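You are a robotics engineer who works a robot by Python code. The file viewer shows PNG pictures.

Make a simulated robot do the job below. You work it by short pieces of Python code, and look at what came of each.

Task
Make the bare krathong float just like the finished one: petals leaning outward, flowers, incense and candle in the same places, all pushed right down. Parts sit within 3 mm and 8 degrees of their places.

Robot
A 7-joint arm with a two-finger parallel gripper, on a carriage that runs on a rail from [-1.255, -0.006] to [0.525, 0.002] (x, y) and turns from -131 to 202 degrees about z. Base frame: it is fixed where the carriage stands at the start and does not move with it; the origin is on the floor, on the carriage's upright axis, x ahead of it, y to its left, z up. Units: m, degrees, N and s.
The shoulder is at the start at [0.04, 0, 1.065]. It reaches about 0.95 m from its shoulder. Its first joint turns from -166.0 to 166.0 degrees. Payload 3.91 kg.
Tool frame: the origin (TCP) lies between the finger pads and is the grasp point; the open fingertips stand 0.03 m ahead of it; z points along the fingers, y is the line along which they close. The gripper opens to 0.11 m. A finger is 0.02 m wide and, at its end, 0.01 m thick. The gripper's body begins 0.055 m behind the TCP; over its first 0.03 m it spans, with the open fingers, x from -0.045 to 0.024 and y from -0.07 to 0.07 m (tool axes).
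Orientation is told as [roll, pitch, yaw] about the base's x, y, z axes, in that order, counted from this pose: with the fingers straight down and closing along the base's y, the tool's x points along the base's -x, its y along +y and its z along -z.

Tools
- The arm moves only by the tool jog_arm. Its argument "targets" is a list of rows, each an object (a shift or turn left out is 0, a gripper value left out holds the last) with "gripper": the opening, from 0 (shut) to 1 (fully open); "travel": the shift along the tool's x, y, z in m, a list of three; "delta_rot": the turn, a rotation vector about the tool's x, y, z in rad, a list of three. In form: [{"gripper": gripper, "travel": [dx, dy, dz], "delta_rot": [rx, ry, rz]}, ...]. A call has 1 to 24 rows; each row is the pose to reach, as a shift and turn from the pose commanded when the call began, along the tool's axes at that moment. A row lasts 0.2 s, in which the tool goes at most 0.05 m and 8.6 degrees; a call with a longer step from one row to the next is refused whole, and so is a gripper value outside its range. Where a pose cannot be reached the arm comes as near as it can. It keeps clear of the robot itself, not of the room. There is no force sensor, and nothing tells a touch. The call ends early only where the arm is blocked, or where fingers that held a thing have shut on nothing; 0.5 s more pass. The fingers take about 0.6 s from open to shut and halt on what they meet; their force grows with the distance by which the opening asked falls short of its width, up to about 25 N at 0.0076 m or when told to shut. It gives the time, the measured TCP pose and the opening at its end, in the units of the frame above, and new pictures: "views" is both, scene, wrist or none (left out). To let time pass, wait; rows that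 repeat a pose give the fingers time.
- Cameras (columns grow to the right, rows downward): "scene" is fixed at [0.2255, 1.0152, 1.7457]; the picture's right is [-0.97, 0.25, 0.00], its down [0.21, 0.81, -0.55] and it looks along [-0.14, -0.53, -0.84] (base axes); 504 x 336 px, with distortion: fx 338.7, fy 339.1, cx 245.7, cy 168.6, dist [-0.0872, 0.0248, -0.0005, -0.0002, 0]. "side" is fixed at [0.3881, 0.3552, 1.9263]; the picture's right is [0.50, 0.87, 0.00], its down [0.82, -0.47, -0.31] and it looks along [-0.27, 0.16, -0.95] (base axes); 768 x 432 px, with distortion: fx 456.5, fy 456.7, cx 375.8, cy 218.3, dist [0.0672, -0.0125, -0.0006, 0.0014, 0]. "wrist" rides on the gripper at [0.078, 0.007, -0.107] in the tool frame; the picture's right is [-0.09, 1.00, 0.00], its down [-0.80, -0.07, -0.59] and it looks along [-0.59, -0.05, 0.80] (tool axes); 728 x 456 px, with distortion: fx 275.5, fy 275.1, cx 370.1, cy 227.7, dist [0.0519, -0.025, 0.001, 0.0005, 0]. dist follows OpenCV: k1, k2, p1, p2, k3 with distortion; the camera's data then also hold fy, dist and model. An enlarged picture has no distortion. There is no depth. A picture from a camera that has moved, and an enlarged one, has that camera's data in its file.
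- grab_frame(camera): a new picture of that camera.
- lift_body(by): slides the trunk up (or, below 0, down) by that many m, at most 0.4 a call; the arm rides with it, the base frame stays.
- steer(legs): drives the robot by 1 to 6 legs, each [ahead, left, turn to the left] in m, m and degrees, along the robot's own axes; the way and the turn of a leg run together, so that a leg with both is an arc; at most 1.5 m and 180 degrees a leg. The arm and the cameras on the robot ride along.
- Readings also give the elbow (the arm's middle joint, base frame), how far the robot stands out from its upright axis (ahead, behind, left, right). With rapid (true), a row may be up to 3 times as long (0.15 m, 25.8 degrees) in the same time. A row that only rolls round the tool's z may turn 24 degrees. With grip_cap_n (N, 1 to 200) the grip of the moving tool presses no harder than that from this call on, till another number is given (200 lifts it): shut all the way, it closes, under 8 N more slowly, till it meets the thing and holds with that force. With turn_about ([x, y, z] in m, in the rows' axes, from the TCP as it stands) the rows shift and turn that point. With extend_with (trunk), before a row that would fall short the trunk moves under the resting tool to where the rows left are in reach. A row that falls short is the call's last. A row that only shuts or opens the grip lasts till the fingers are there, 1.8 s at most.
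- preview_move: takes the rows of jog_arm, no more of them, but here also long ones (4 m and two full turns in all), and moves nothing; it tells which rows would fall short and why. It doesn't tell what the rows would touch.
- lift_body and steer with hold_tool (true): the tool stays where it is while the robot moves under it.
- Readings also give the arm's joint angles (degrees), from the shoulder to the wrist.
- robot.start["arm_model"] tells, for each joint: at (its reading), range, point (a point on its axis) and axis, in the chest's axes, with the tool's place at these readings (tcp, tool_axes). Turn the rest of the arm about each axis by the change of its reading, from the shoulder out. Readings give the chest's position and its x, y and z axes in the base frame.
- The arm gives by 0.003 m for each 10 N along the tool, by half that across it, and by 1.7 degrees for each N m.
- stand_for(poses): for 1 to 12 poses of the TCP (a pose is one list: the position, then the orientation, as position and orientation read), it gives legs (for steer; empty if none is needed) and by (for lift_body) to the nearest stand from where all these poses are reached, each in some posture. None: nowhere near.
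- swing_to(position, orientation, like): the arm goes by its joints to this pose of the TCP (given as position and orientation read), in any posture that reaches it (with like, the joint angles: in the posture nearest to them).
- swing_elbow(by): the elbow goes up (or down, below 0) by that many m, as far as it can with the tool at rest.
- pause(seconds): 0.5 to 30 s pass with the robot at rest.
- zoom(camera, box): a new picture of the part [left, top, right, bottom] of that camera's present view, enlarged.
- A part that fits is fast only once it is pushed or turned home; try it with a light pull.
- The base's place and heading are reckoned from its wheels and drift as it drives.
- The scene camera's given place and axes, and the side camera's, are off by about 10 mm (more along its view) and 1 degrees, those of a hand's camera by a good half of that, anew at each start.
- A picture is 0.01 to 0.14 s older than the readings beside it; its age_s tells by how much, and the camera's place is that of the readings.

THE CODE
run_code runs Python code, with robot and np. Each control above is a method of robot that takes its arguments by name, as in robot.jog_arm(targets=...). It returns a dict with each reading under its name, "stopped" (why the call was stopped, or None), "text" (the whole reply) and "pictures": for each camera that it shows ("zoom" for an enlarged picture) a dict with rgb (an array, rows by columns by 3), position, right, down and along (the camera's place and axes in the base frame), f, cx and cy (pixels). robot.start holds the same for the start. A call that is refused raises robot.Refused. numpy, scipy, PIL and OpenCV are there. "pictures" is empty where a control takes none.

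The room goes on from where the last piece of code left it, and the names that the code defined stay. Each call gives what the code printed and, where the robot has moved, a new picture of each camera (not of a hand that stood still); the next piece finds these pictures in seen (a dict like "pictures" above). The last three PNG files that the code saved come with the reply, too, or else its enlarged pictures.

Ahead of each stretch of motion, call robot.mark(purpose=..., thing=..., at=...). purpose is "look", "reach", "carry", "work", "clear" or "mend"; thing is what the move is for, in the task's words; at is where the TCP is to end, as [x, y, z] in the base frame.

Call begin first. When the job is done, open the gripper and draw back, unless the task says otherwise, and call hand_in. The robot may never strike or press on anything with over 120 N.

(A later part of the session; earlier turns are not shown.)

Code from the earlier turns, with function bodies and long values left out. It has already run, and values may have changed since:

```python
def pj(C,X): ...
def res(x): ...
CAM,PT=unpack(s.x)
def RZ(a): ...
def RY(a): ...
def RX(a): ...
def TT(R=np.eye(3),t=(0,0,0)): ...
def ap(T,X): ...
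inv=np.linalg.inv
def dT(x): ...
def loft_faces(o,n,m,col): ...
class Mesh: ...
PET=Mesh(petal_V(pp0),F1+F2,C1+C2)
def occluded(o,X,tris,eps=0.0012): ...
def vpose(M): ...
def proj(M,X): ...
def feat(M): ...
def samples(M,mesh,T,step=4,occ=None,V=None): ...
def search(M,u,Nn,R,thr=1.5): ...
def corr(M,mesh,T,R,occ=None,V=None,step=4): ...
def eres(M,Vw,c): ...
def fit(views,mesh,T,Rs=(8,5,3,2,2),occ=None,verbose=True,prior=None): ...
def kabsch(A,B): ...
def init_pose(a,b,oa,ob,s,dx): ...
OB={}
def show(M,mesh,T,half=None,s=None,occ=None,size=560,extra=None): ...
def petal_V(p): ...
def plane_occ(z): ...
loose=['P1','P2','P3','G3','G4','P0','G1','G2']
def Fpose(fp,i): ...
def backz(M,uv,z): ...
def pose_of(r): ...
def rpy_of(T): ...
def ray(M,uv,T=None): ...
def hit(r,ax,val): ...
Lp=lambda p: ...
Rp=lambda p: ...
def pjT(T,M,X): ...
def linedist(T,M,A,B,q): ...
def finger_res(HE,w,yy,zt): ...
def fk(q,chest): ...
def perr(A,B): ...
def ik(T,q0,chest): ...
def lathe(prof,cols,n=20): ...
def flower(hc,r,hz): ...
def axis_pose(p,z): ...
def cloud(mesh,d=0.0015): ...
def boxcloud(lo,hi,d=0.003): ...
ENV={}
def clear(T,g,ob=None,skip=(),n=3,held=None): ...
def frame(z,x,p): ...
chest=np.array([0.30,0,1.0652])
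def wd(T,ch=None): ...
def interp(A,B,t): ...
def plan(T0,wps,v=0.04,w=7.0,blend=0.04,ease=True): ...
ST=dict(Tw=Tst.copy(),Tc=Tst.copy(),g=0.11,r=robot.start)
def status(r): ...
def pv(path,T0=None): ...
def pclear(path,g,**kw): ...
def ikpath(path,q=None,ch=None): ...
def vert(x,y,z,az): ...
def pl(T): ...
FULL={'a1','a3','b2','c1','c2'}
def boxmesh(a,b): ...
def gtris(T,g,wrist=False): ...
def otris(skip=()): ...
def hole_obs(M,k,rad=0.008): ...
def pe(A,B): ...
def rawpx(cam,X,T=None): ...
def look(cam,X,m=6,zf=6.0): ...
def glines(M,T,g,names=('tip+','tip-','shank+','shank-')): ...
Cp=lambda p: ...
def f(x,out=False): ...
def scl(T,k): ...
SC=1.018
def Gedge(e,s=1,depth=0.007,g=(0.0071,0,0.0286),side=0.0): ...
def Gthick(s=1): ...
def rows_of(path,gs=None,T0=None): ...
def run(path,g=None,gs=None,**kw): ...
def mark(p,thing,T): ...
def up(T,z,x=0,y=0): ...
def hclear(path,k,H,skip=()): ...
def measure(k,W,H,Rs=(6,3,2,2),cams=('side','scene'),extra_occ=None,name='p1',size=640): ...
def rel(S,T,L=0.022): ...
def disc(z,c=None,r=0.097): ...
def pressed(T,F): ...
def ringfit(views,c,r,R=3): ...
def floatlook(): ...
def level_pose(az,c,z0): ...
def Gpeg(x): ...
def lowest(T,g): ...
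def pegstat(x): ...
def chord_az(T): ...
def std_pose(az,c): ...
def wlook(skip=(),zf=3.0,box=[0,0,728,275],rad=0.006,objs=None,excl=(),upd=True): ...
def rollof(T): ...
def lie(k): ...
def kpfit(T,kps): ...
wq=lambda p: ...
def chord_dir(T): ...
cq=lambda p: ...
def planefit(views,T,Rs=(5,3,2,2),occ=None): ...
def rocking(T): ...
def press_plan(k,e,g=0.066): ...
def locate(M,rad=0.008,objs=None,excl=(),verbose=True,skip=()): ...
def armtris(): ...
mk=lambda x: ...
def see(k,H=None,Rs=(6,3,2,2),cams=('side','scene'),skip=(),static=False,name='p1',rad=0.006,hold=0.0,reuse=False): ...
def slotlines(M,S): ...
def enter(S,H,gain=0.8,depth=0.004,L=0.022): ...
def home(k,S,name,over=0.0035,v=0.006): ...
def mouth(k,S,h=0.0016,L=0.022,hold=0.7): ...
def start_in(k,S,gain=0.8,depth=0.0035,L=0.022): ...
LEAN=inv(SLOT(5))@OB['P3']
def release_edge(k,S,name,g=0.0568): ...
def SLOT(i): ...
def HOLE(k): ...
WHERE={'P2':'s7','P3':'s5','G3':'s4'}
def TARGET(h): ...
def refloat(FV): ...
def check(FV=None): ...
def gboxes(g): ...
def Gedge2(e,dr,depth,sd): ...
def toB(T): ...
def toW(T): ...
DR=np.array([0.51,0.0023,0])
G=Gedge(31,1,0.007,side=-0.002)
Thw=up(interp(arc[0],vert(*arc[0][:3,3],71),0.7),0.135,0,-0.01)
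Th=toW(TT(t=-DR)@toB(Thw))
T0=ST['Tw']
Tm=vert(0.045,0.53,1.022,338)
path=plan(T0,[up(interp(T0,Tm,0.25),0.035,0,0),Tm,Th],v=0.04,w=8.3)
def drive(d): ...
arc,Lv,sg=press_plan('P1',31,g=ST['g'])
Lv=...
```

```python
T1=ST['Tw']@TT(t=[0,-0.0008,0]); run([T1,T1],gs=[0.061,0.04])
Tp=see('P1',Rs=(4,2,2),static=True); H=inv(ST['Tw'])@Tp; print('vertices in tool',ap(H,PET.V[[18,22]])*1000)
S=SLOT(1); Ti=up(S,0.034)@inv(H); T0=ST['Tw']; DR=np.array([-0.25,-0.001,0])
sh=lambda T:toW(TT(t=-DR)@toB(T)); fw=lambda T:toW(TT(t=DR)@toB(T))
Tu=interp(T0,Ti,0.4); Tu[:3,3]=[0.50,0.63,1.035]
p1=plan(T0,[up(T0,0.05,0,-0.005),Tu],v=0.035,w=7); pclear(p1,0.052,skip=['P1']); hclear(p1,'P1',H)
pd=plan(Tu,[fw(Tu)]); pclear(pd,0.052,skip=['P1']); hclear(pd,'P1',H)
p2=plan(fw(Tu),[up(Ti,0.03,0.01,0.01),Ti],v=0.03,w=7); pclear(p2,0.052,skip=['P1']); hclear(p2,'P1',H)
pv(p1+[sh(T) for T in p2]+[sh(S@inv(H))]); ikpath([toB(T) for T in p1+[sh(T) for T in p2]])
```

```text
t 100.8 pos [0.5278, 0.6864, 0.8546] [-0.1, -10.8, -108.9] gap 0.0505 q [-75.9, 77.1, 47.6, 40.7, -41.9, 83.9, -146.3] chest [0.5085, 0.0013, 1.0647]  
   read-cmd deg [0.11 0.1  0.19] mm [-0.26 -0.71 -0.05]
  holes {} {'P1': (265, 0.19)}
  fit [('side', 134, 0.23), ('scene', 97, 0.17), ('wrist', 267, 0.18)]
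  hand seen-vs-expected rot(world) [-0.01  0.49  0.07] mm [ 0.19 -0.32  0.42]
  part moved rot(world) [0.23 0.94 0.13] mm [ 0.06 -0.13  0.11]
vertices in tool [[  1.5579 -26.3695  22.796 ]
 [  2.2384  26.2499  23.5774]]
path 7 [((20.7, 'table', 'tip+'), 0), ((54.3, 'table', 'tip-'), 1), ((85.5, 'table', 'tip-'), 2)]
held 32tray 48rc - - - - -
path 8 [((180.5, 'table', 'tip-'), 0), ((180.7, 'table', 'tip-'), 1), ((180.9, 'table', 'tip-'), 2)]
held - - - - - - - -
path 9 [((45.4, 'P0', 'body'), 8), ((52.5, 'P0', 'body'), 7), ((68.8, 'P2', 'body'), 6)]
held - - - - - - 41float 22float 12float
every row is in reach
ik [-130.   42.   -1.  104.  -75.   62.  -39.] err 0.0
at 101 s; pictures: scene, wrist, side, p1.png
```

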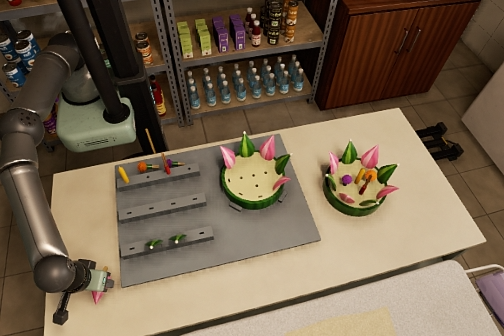

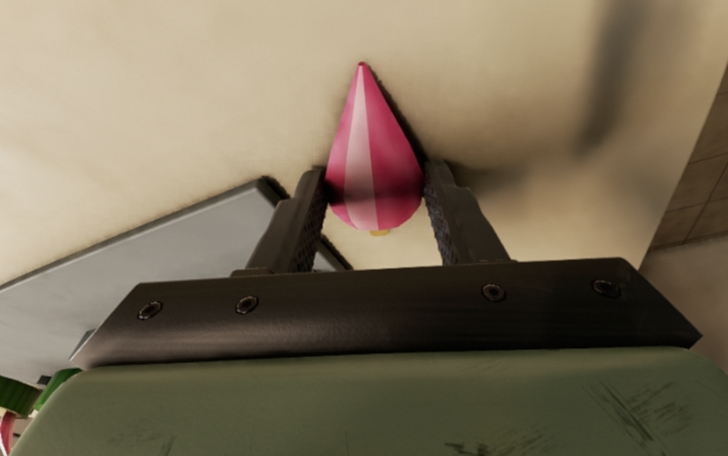

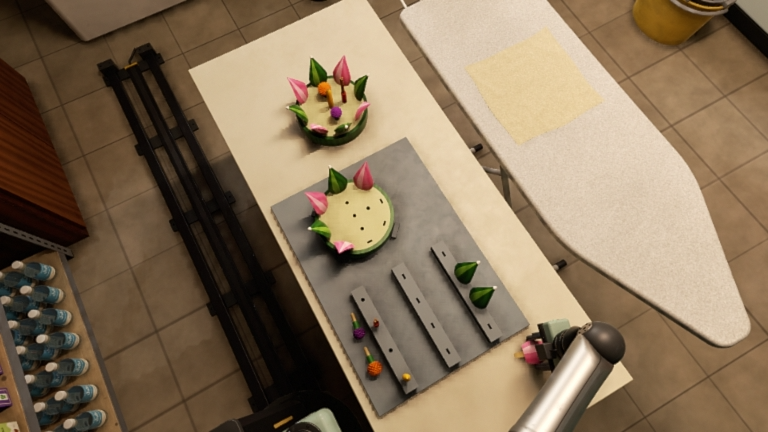

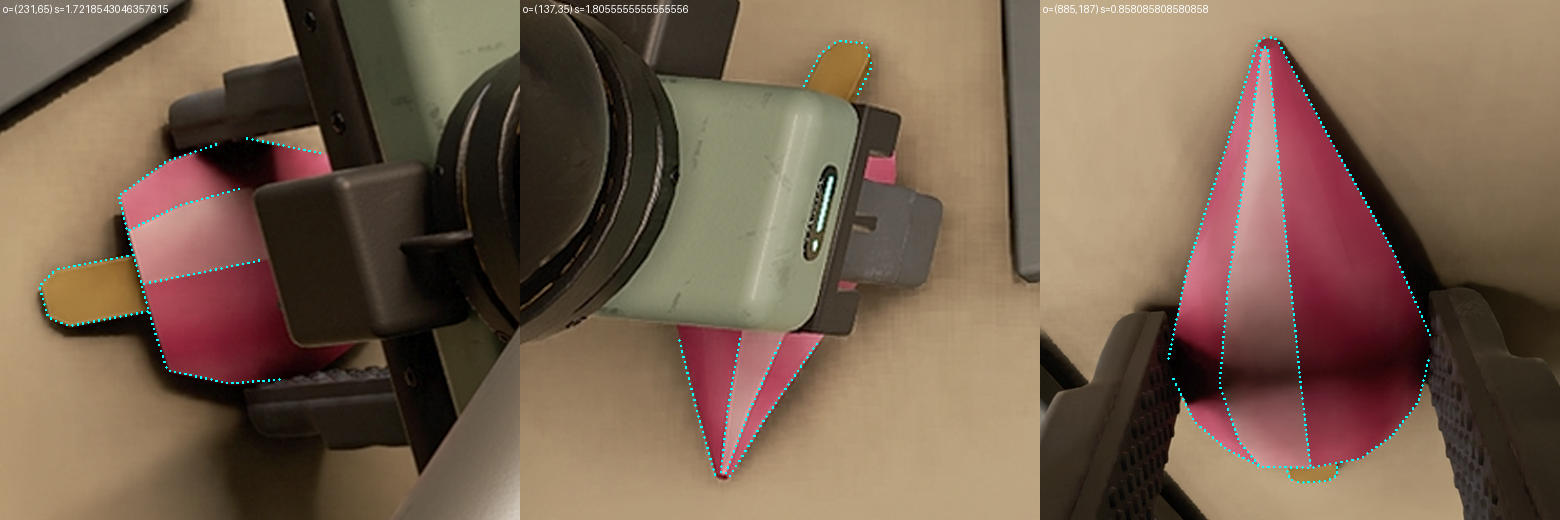

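```python
mark('carry','pink petal',S@inv(H)); run(p1); drive(-0.25)
Tp=see('P1',H,hold=0.5,rad=0.014,Rs=(10,6,3,2))
if np.linalg.norm(ST['Tw'][:3,3]-ST['Texp'][:3,3])<0.008:
    Ti=up(S,0.031)@inv(H); p2=plan(ST['Tw'],[up(Ti,0.03,0.01,0.01),Ti],v=0.03,w=7); run(p2)
    Tp=see('P1',H,hold=0.5); rel(S,Tp); print(ST['r']['elbow'])
```

```text
t 102.6 pos [0.4926, 0.6247, 1.0309] [4.0, 17.1, -118.2] gap 0.0505 q [-70.1, 42.7, 47.0, 82.3, -50.7, 64.8, -112.5] chest [0.5068, 0.0013, 1.0649]  
   read-cmd deg [0.19 0.18 0.12] mm [-0.74 -2.3   0.62]
clock: 104.6
position: [0.2433, 0.6248, 1.0297]
orientation: [4.0, 17.0, -118.2]
finger_gap: 0.0505
joint angles: [-70.1, 42.8, 47.0, 82.2, -50.6, 64.8, -112.6]
elbow: [0.3675, 0.2741, 1.3239]
trunk travel left (down, up): [-0.509, 0.081]
robot x, y, heading: [0.2605, 0.0029, 0.3]
stands out: [0.477, 1.723, 0.683, 0.209]
chest position: [0.2581, 0.0017, 1.0646]
chest axes: [[1.0, 0.0033, 0.0], [-0.0033, 1.0, 0.0], [0.0, 0.0, 1.0]]
  holes {'b0': 0.3, 'c3': 0.7, 'b2': 0.3, 'b3': 0.4} {'G1': (60, 0.55), 'G2': (102, 0.5), 'ra': (26, 0.34), 'rb': (69, 0.12), 'rc': (51, 0.22)}
  fit [('side', 100, 0.14), ('scene', 183, 0.11), ('wrist', 274, 0.23)]
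  hand seen-vs-expected rot(world) [ 0.51 -0.42 -0.05] mm [ 0.05 -1.4  -1.33]
  part slip rot(world) [-0.34 -0.12 -0.08] mm [ 0.   -0.07 -0.15]
t 107.3 pos [0.0946, 0.5196, 0.9415] [-0.6, 58.2, -136.1] gap 0.0505 q [-97.1, 50.7, 43.7, 104.5, -94.5, 87.4, -36.8] chest [0.2574, 0.001, 1.063]  
   read-cmd deg [ 0.1  -0.18  0.04] mm [-2.47  0.26  0.44]
  holes {'a0': 0.2, 'a2': 0.4, 'b0': 0.3, 'b1': 0.2, 'c0': 0.2, 'b2': 0.2, 'b3': 0.3} {'G1': (62, 0.43), 'G2': (24, 0.95), 'ra': (67, 0.21), 'rb': (107, 0.19), 'rc': (38, 0.09), 'fl': (21, 0.36)}
  fit [('side', 119, 0.19), ('scene', 105, 0.19), ('wrist', 272, 0.26)]
  hand seen-vs-expected rot(world) [-0.07  0.14 -0.  ] mm [-1.29 -0.25  1.08]
  part slip rot(world) [-0.13 -0.07 -0.22] mm [ 0.08  0.09 -0.31]
  in slot frame: base [-1.07  0.78 31.73] peg tip [-1.15  0.74  9.73] rot [-0.09  0.2  -0.23]
[0.2302, 0.3084, 1.285]
at 107 s; pictures: scene, wrist, side, p1.png
```

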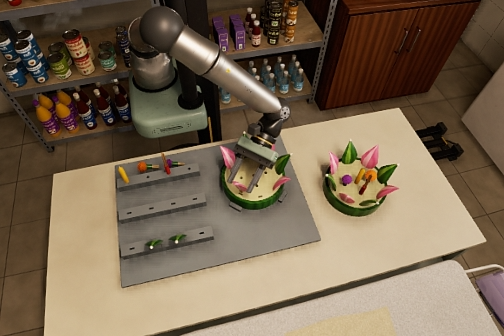

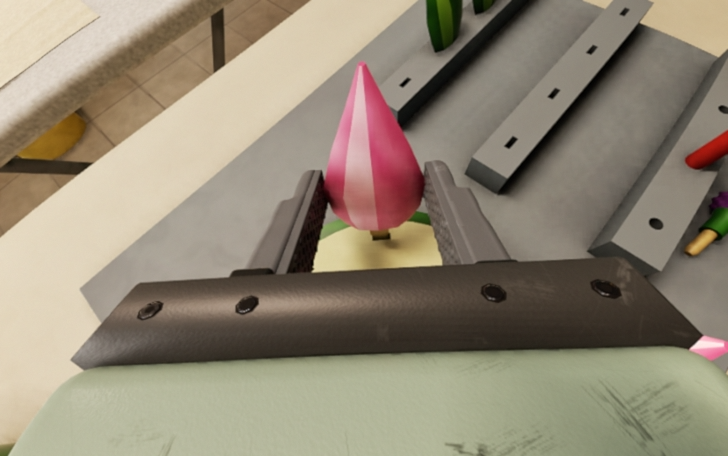

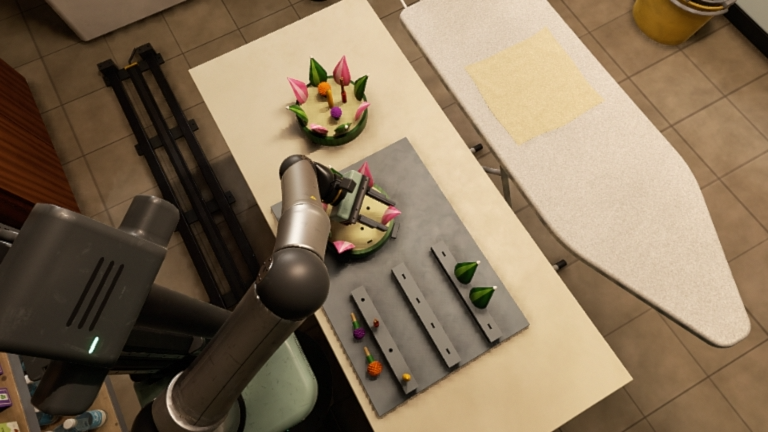

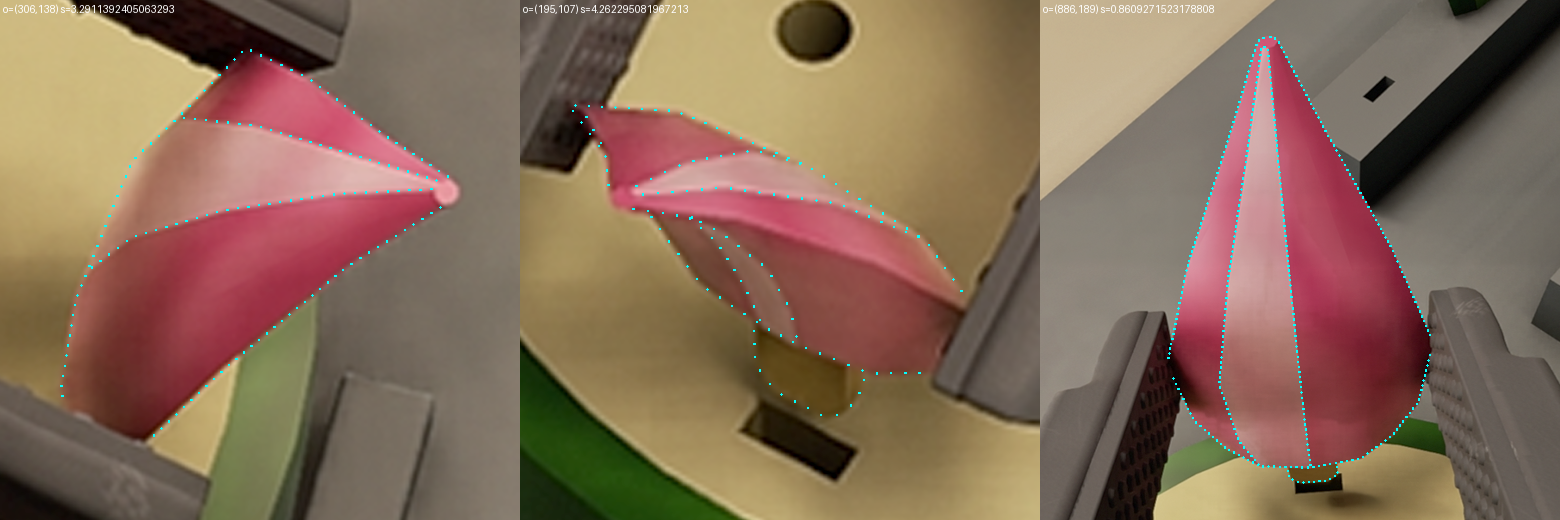

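```python
FULL.add('s1')
e=mouth('P1',S,h=0.002,hold=0.5)
if np.abs(e[:2]).max()<0.0013:
    e=start_in('P1',S,gain=0.75,depth=0.004)
    if e[2]<-0.0025: Tp=home('P1',S,'pink petal',over=0.003,v=0.005)
```

```text
t 108.1 pos [0.0971, 0.52, 0.935] [-0.7, 58.2, -136.1] gap 0.0505 q [-97.2, 51.3, 43.2, 104.7, -95.1, 87.1, -36.2] chest [0.2575, 0.0011, 1.063]  
   read-cmd deg [-0.05 -0.37  0.08] mm [-1.23  0.63  1.58]
  holes {'a0': 0.3, 'a2': 0.3, 'b0': 0.3, 'b1': 0.1, 'c0': 0.2, 'b2': 0.2, 'b3': 0.3} {'G1': (55, 0.48), 'G2': (17, 0.39), 'ra': (72, 0.19), 'rb': (98, 0.21), 'rc': (38, 0.1), 'fl': (18, 0.42)}
  fit [('side', 117, 0.22), ('scene', 103, 0.22), ('wrist', 272, 0.27)]
  hand seen-vs-expected rot(world) [-0.2   0.15 -0.16] mm [0.81 0.8  0.66]
  part slip rot(world) [-0.06  0.03 -0.03] mm [ 0.    0.   -0.04]
  in slot frame: base [ 0.98 -0.07 24.56] peg tip [ 0.86 -0.09  2.56] rot [-0.06  0.31 -0.19]
t 109.0 pos [0.0977, 0.5196, 0.9277] [-0.6, 58.2, -136.1] gap 0.0505 q [-97.4, 51.9, 42.9, 104.7, -95.4, 87.0, -35.5] chest [0.2575, 0.0011, 1.063]  
   read-cmd deg [-0.15 -0.37  0.08] mm [-0.15  0.62  0.73]
  holes {'a0': 0.2, 'b0': 0.3, 'b1': 0.2, 'c0': 0.2, 'b2': 0.1, 'b3': 0.2} {'G1': (45, 0.51), 'G2': (7, 0.58), 'ra': (68, 0.13), 'rb': (90, 0.17), 'rc': (36, 0.13), 'fl': (13, 0.53)}
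  fit [('side', 116, 0.23), ('scene', 98, 0.18), ('wrist', 266, 0.26)]
  hand seen-vs-expected rot(world) [-0.04  0.01  0.01] mm [ 0.2  -0.98  0.53]
  part slip rot(world) [-0.01 -0.02 -0.03] mm [-0.   -0.02  0.02]
  in slot frame: base [-0.25 -0.86 18.54] peg tip [-0.38 -0.9  -3.46] rot [-0.1   0.33 -0.21]
t 110.7 pos [0.0961, 0.5197, 0.9109] [-0.9, 58.9, -136.0] gap 0.0505 q [-97.1, 55.0, 43.4, 104.5, -98.3, 88.5, -33.7] chest [0.2576, 0.001, 1.0629]  
   read-cmd deg [0.07 0.09 0.03] mm [-1.42  0.3   2.81]
  holes {'a0': 0.2, 'b0': 0.2, 'b1': 0.3, 'c0': 0.2, 'b2': 0.1} {'G1': (20, 0.54), 'ra': (52, 0.09), 'rb': (82, 0.12), 'rc': (36, 0.11), 'fl': (9, 0.89)}
  fit [('side', 115, 0.2), ('scene', 76, 0.24), ('wrist', 265, 0.22)]
  hand seen-vs-expected rot(world) [ 0.38 -0.24  0.19] mm [-0.1   0.36 -0.4 ]
  part slip rot(world) [-0.56  0.58  0.03] mm [-0.26 -0.26  0.08]
  in slot frame: base [ 0.04  0.18 -0.23] peg tip [ -0.14   0.21 -22.23] rot [0.08 0.47 0.15]
at 111 s; pictures: scene, wrist, side, p1.png
```

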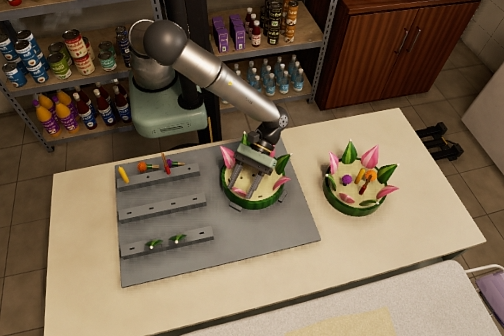

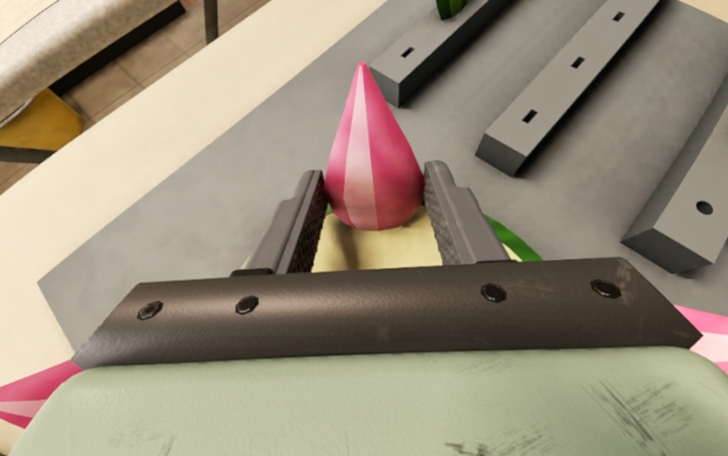

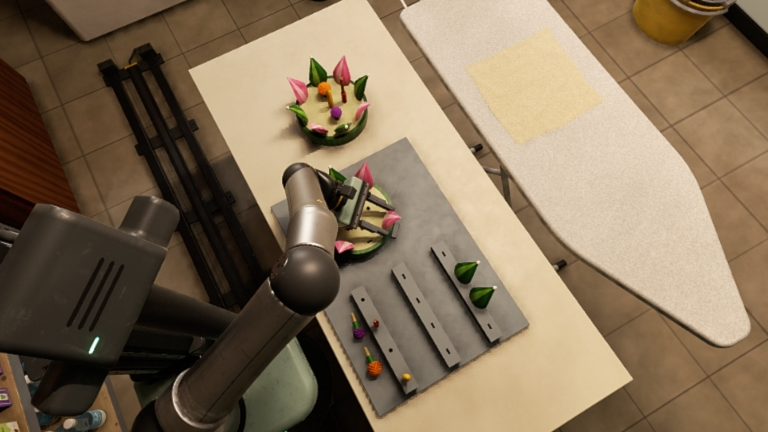

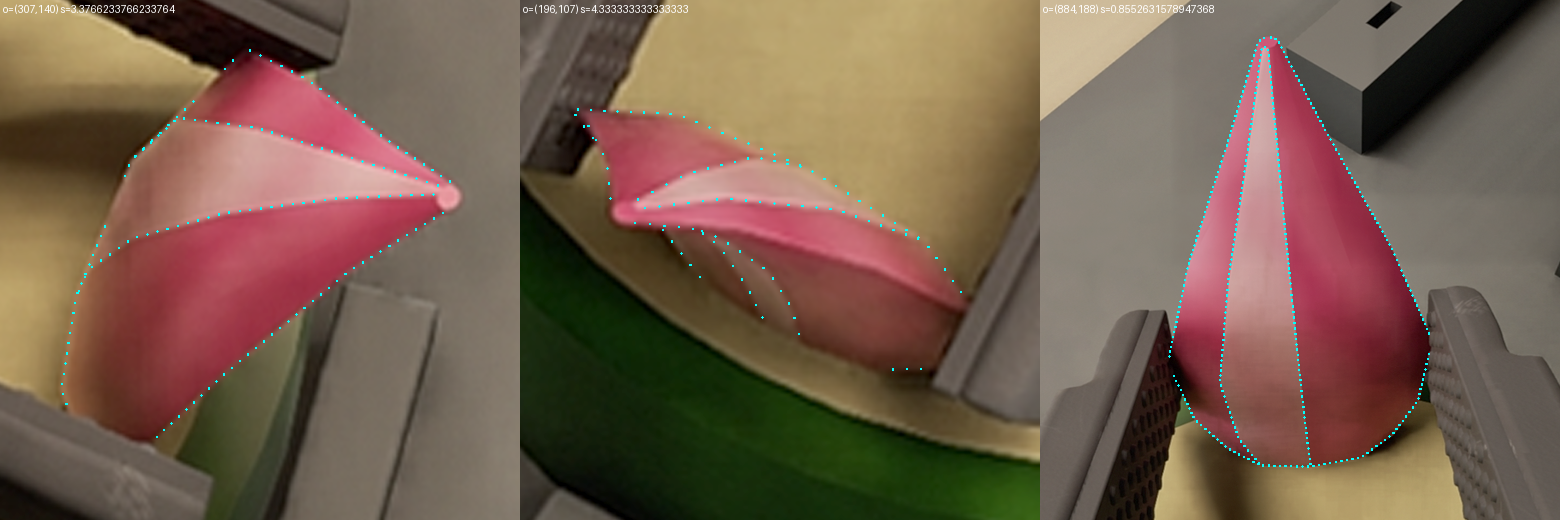

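```python
import inspect
print({k:np.round(v,4).tolist() for k,v in PT.items()})
print(chest, ENV.keys(), loose)
from PIL import Image
a=robot.grab_frame(camera='side')['pictures']['side']['rgb']; b=robot.grab_frame(camera='scene')['pictures']['scene']['rgb']
Image.fromarray(a).resize((1536,864),Image.LANCZOS).save('o1.png'); Image.fromarray(b).resize((1512,1008),Image.LANCZOS).save('o2.png')
```

```text
{'hc': [0.0529, 0.4814, 0.8722], 'ho': [0.0145, 0.4815, 0.8722], 'hi': [0.053, 0.5198, 0.8722], 'hp': [0.0913, 0.4814, 0.8722], 's0': [0.1287, 0.4813, 0.8722], 's1': [0.1066, 0.5349, 0.8722], 's2': [0.0531, 0.5572, 0.8722], 's3': [-0.0005, 0.5351, 0.8722], 's4': [-0.0228, 0.4816, 0.8722], 's5': [-0.0007, 0.428, 0.8722], 's6': [0.0528, 0.4056, 0.8722], 's7': [0.1065, 0.4277, 0.8722], 'a0': [0.2394, 0.3996, 0.8584], 'a2': [0.3687, 0.3988, 0.8584], 'b0': [0.2401, 0.5108, 0.8584], 'b1': [0.3048, 0.5104, 0.8584], 'c0': [0.2408, 0.622, 0.8584], 'c3': [0.4348, 0.6208, 0.8584], 'a1': [0.3041, 0.3992, 0.8584], 'a3': [0.4334, 0.3984, 0.8584], 'b2': [0.3695, 0.51, 0.8584], 'b3': [0.4341, 0.5096, 0.8584], 'c1': [0.3055, 0.6216, 0.8584], 'c2': [0.3701, 0.6212, 0.8584]}
[0.3    0.     1.0652] dict_keys(['ra', 'rb', 'rc', 'float', 'stops', 'tray', 'fin']) ['P1', 'P2', 'P3', 'G3', 'G4', 'P0', 'G1', 'G2']
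at 111 s; pictures: o1.png, o2.png
```

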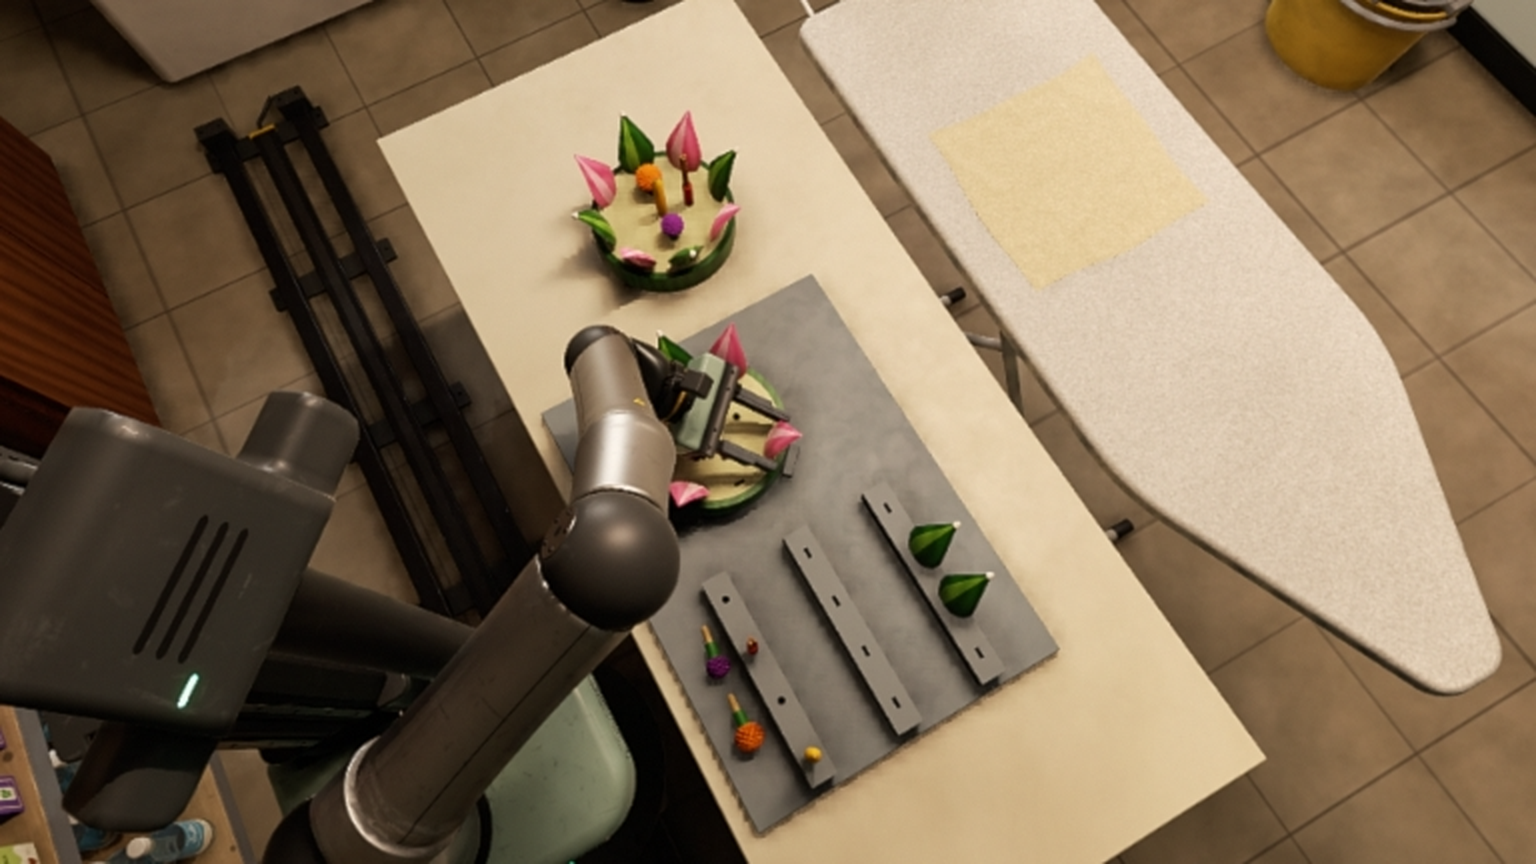

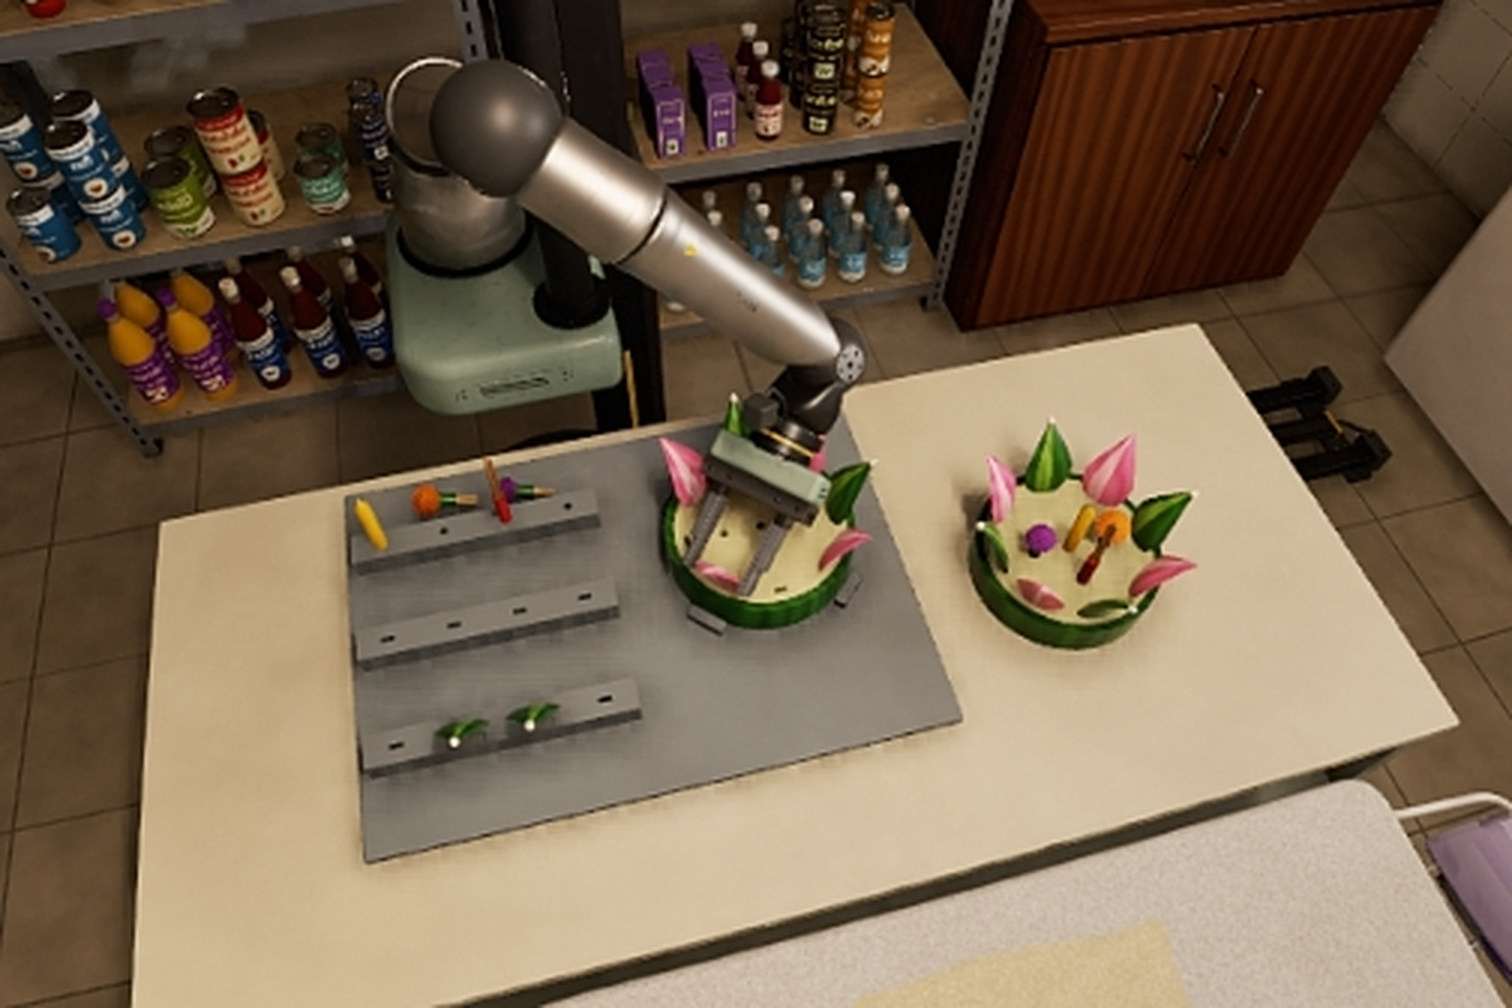

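```python
chest=np.array(ST['r']['chest position']); print(chest)
T0=ST['Tw']; Tb=T0@TT(t=[0.004,0,-0.03]); p1=[T0]+plan(T0,[Tb],v=0.014)
print([clear(T,0.060,n=2) for T in p1])
Tg=OB['G1']@Gthick(-1); print(np.round(Tg,3),wd(Tg))
Ta=up(Tg@TT(t=[-0.04,0,0]),0.02); print(np.round(Ta[:3,3],3),wd(Ta),clear(Ta,0.042))
W1=up(Tb,0.10,x=0.0,y=0.0); W1=TT(interp(W1,Ta,0.12)[:3,:3],W1[:3,3]); W2=up(Ta,0.075,x=-0.02,y=-0.02); W2=TT(interp(Tb,Ta,0.93)[:3,:3],W2[:3,3])
p2=plan(Tb,[W1,W2,Ta],blend=0.05)
print([clear(T,0.055,n=1)[0] for T in p2]); ikpath(p1+p2); pv(p1+p2)
```

```text
[0.2576 0.001  1.0629]
[[(3.6, 'P1', 'tip-'), (14.2, 'float', 'tip+')], [(3.6, 'P1', 'tip-'), (17.6, 'float', 'tip+')], [(9.5, 'P1', 'tip-'), (22.1, 'P3', 'wrist')], [(18.4, 'P1', 'tip-'), (23.4, 'P3', 'wrist')], [(22.3, 'P1', 'tip-'), (24.0, 'P3', 'wrist')]]
[[ 1.    -0.005 -0.002  0.306]
 [-0.005 -0.89  -0.455  0.638]
 [-0.     0.455 -0.89   0.899]
 [ 0.     0.     0.     1.   ]] 0.731
[0.266 0.638 0.919] 0.732 [(13.6, 'G1', 'tip-'), (23.3, 'rc', 'tip-'), (45.4, 'tray', 'tip-')]
[(30.9, 'P1', 'tip-'), (76.6, 'P2', 'tp3+'), (94.8, 'P2', 'tip+'), (102.4, 'P2', 'tip+'), (107.4, 'P2', 'tip+'), (41.0, 'P1', 'tip-'), (42.7, 'P1', 'tip-'), (51.8, 'P1', 'tip-'), (65.1, 'P1', 'tip-'), (79.7, 'P1', 'tip+'), (84.3, 'G1', 'tip-'), (58.8, 'G1', 'tip-'), (30.7, 'G1', 'tip-'), (15.2, 'G1', 'tip-'), (19.4, 'G1', 'tip-')]
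ik [-92.  72.   1.  32.   1. 104. -87.] err 0.0
every row is in reach
at 111 s; pictures: scene, wrist, side
```

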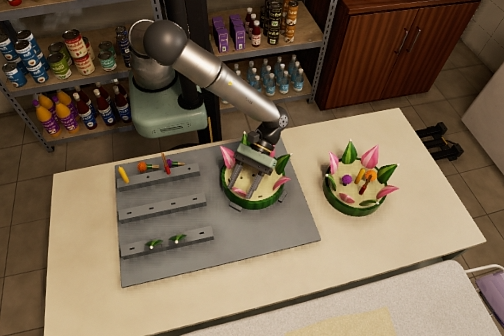

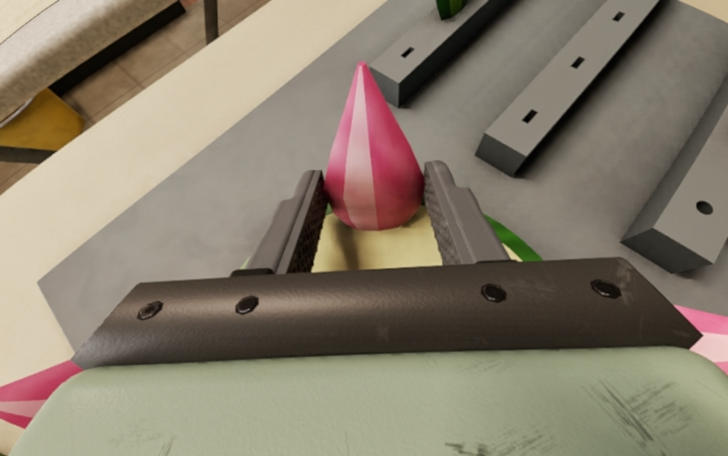

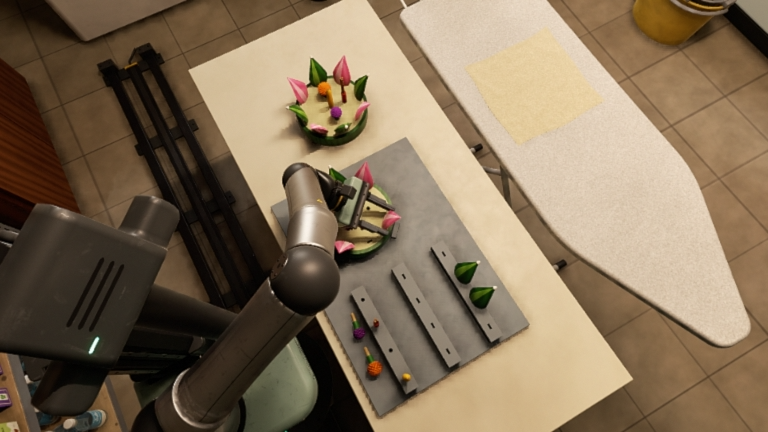

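```python
mark('clear','pink petal',Tb); run(p1,g=0.060); WHERE['P1']='s1'; OB['P1']=S@LEAN
mark('reach','green petal',Ta); run(p2,gs=list(np.linspace(0.060,0.042,6))+[0.042]*(len(p2)-6))
T=see('G1',static=True)
FV=check()
```

```text
t 112.3 pos [0.0799, 0.5029, 0.9274] [-0.9, 58.9, -136.0] gap 0.0587 q [-97.4, 54.2, 46.9, 105.3, -96.7, 91.8, -33.8] chest [0.2575, 0.001, 1.0634]  
   read-cmd deg [0.07 0.09 0.03] mm [-1.25 -0.09  0.69]
t 115.7 pos [0.2607, 0.6326, 0.9152] [27.4, -0.4, -179.7] gap 0.0417 q [-78.1, 77.2, 55.8, 36.2, -45.8, 107.6, -71.7] chest [0.2575, 0.001, 1.0631]  
   read-cmd deg [-0.08 -0.19 -0.14] mm [-1.56  0.54  0.49]
  holes {'s0': 0.4, 'a0': 0.5, 'b0': 0.1, 'b1': 0.3, 'c0': 0.4} {'P2': (27, 0.36), 'G1': (92, 0.34), 'ra': (26, 0.2), 'rb': (20, 0.24), 'rc': (19, 0.36), 'fl': (15, 0.2)}
  fit [('side', 0, None), ('scene', 0, None), ('wrist', 139, 0.32)]
  hand seen-vs-expected rot(world) [-0.37  0.19  0.04] mm [-0.39  0.44 -2.08]
  part moved rot(world) [-0.77 -0.07 -0.09] mm [-0.05 -0.03  0.74]
  float turn, shift [ 0.25  0.06 -0.18] n 12 res 0.09
P2 s7 [110, 151]  in slot frame: base [0.15 0.19 0.07] peg tip [ -0.55   0.23 -21.92] rot [0.15 1.83 2.62]
P3 s5 [168, 163]  in slot frame: base [ 0.39 -0.3   0.04] peg tip [ -0.63  -0.17 -21.93] rot [ 0.33  2.64 -0.96]
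G3 s4 [161, 130]  in slot frame: base [-0.26  0.08 -0.67] peg tip [ -0.55   0.07 -22.67] rot [-0.02  0.75  0.24]
P0 s3 [184, 94]  in slot frame: base [ 0.24  0.27 -0.34] peg tip [ -0.59   0.25 -22.33] rot [-0.07  2.15  0.04]
G4 s6 [135, 160]  in slot frame: base [-0.2   0.09 -0.16] peg tip [ -0.55   0.17 -22.15] rot [ 0.19  0.93 -0.01]
P1 s1 [137, 82]  in slot frame: base [ 0.21  0.21 -0.29] peg tip [ -0.6    0.22 -22.27] rot [0.02 2.12 0.13]
at 116 s; pictures: scene, wrist, side, p1.png
```

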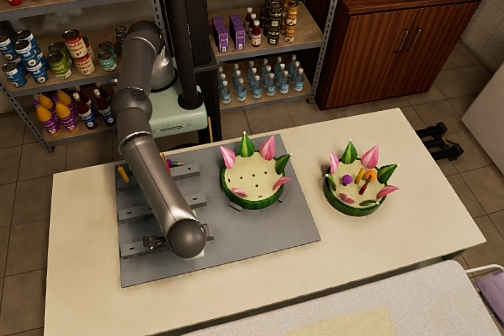

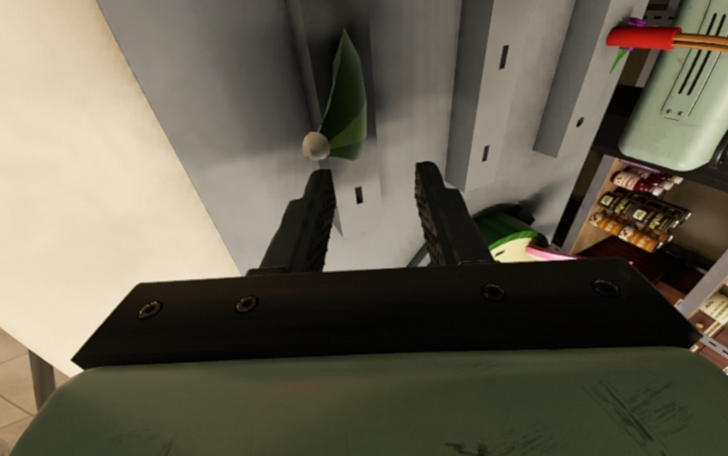

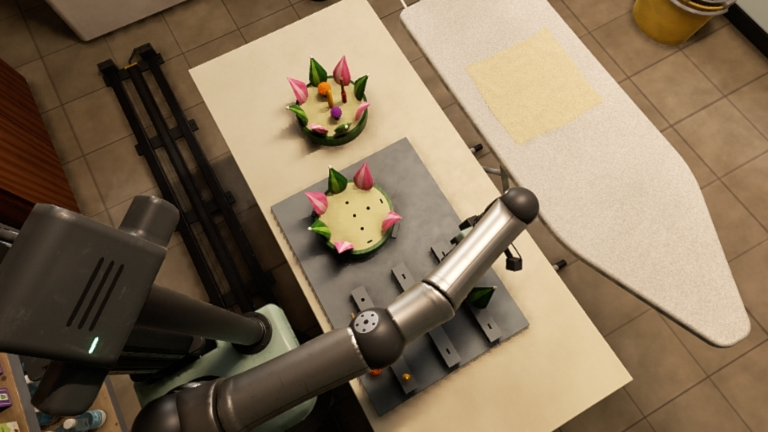

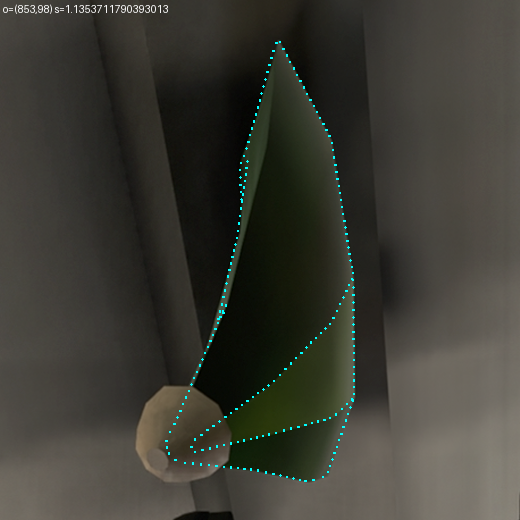

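```python
Sc=TT(RZ(90-0.37),PT['c1']); rel(Sc,OB['G1'])
Tg=Sc@TT(RY(1.5),[0.0002,0,-0.0002])@Gthick(-1)
Tm=up(Tg@TT(t=[-0.022,0,0]),0.003)
p=plan(ST['Tw'],[Tm,Tg],v=0.016,blend=0.012); gs=list(np.linspace(0.040,0.027,len(p)))
print([clear(T,g,n=1)[0] for T,g in zip(p,gs)])
if min(clear(T,g,n=1)[0][0] for T,g in zip(p,gs))>3:
    mark('reach','green petal',Tg); run(p+[Tg],gs=gs+[0.0]); T=see('G1',static=True); rel(Sc,T); print(pe(T@Gthick(-1),ST['Tw']))
```

```text
in slot frame: base [ 0.46  0.08 -0.02] peg tip [ -0.63   0.05 -21.99] rot [-0.08  2.86 -0.03]
[(12.7, 'G1', 'tip-'), (9.6, 'G1', 'tip-'), (7.7, 'G1', 'shank-'), (5.5, 'G1', 'shank-'), (4.1, 'G1', 'shank-')]
t 117.4 pos [0.2998, 0.6316, 0.898] [26.3, 0.0, -179.7] gap 0.0141 q [-73.3, 77.6, 57.2, 40.2, -49.0, 104.9, -73.0] chest [0.2575, 0.0012, 1.0629]  
   read-cmd deg [ 0.06  0.05 -0.14] mm [-2.19  0.48  0.18]
  holes {'a0': 0.6, 'b0': 0.3, 'b1': 0.3, 'b2': 0.2} {'G1': (36, 1.35), 'G2': (65, 0.21), 'ra': (35, 0.19), 'rb': (34, 0.05), 'rc': (18, 0.72)}
  fit [('side', 0, None), ('scene', 0, None), ('wrist', 115, 0.83)]
  hand seen-vs-expected rot(world) [ 0.18 -0.05  0.05] mm [-0.5   0.01  0.16]
  part moved rot(world) [-0.51 -0.86 -0.77] mm [0.65 0.23 3.21]
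  in slot frame: base [ 0.7  -0.57  3.19] peg tip [ -0.6   -0.92 -18.77] rot [-0.92  3.36 -0.82]
rot(world) [2.05 0.87 0.86] mm [-0.64 -1.83 -2.69]
at 117 s; pictures: scene, wrist, side, p1.png
```

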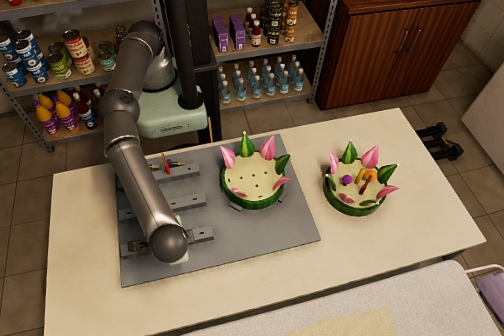

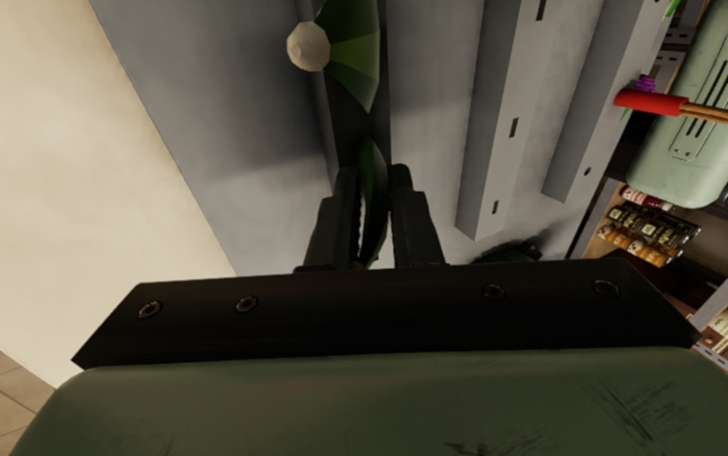

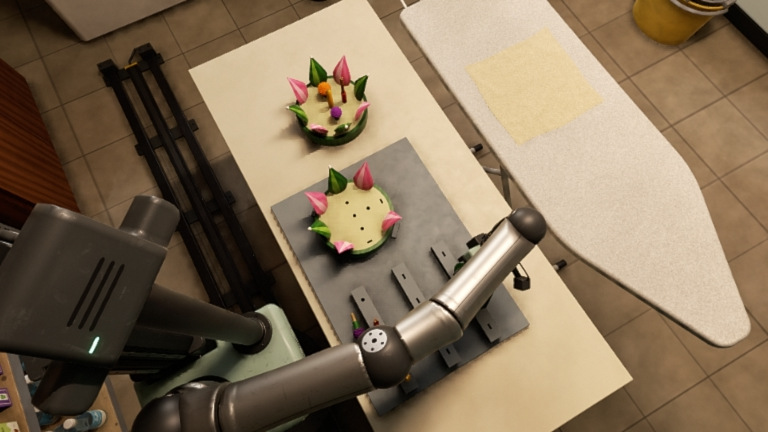

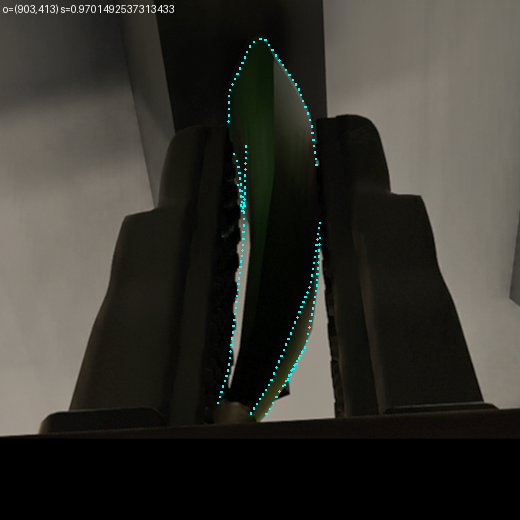

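```python
OB['G1']=Sc@TT(RY(1.5),[0.0002,0,-0.0002]); H=inv(ST['Tw'])@OB['G1']; print(pe(inv(Gthick(-1)),H))
S=SLOT(2)
A1=up(Sc@TT(RY(1.2)),0.008)@inv(H); A2=up(Sc@TT(RY(0.8)),0.027)@inv(H)
pa=plan(ST['Tw'],[A1,A2],v=0.009,blend=0,ease=False)
B1=up(Sc,0.065,x=-0.005)@inv(H); B2=up(S,0.06,x=0.012,y=0.05)@inv(H); B3=up(S,0.032)@inv(H)
pb=plan(A2,[B1,B2,B3],v=0.036,blend=0.04)
hclear(pb,'G1',H); pclear(pb,0.0144,skip=['G1']); pv(pa+pb); print([wd(T) for T in pa+pb])
```

```text
rot(world) [-0.18 -0.07  0.02] mm [0.45 0.07 0.16]
held 23rc 43rc 45rc 47rc - 43P1 43P1 36float 17float 10float
path 10 [((34.0, 'P1', 'tip+'), 5), ((34.6, 'P0', 'tip-'), 9), ((38.3, 'G2', 'tip-'), 0)]
every row is in reach
[0.727, 0.726, 0.726, 0.726, 0.726, 0.726, 0.726, 0.727, 0.731, 0.736, 0.743, 0.739, 0.716, 0.705]
at 117 s; pictures: scene, wrist, side
```

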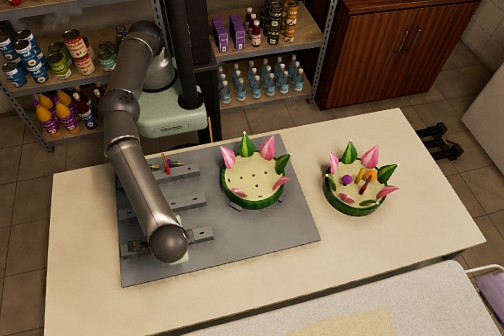

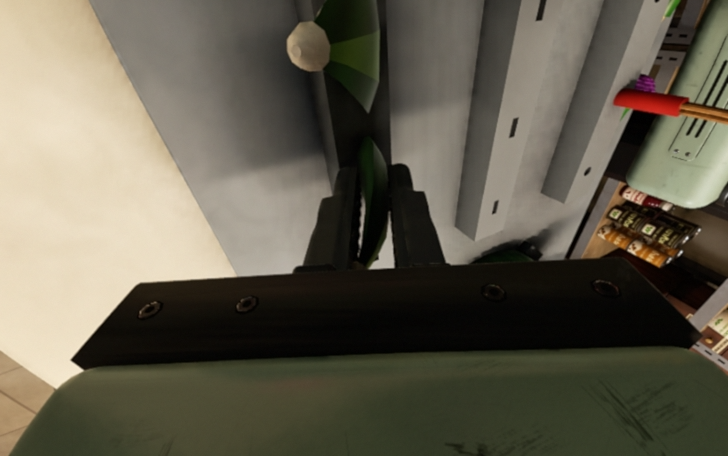

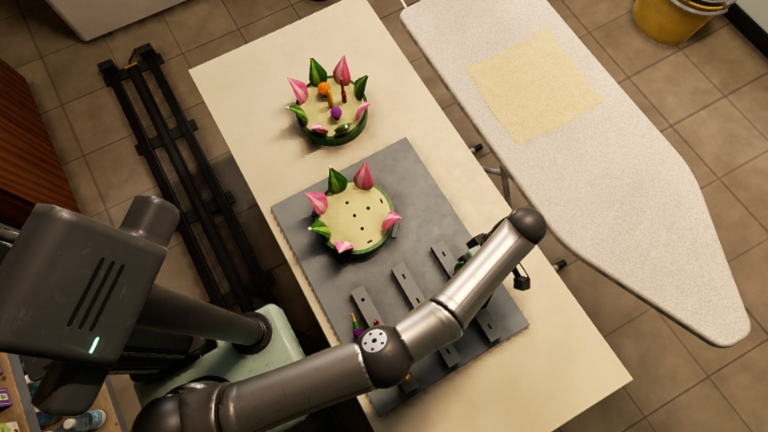

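```python
B2=up(S,0.07,x=0.008,y=0.035)@inv(H); pb=plan(A2,[B1,B2,B3],v=0.034,blend=0.04); hclear(pb,'G1',H); pclear(pb,0.0144,skip=['G1'])
mark('carry','green petal',S@inv(H)); run(pa+pb); FULL.discard('c1')
T=see('G1',H,hold=0.3); rel(S,T)
```

```text
held 21rc 42rc 47rc 49rc - 37P1 31P1 34P1 38P1 19float 10float
path 11 [((26.4, 'P1', 'tip+'), 6), ((30.6, 'P1', 'tip+'), 5), ((34.6, 'P0', 'tip-'), 10)]
t 120.8 pos [0.0522, 0.5642, 0.9439] [24.9, -0.2, -179.8] gap 0.014 q [-87.7, 71.6, 62.6, 52.8, -41.4, 99.0, -46.7] chest [0.2575, 0.0011, 1.0628]  
   read-cmd deg [-0.04 -0.28  0.09] mm [-2.35 -0.41  0.28]
  holes {'hc': 0.7, 'ho': 0.6, 'hp': 0.2} {'P1': (111, 0.16), 'P2': (158, 0.42), 'P3': (164, 0.15), 'G3': (71, 0.34), 'G4': (189, 0.25), 'P0': (6, 0.78), 'fl': (84, 0.23)}
  fit [('side', 0, None), ('scene', 6, 0.38), ('wrist', 129, 0.48)]
  hand seen-vs-expected rot(world) [-0.19  0.11 -0.19] mm [ 1.92  0.39 -0.8 ]
  part slip rot(world) [-0.09  0.11 -0.23] mm [-0.11 -0.23  0.15]
  in slot frame: base [ 0.02 -1.68 31.4 ] peg tip [-0.09 -1.6   9.4 ] rot [ 0.21  0.27 -0.42]
at 121 s; pictures: scene, wrist, side, p1.png
```

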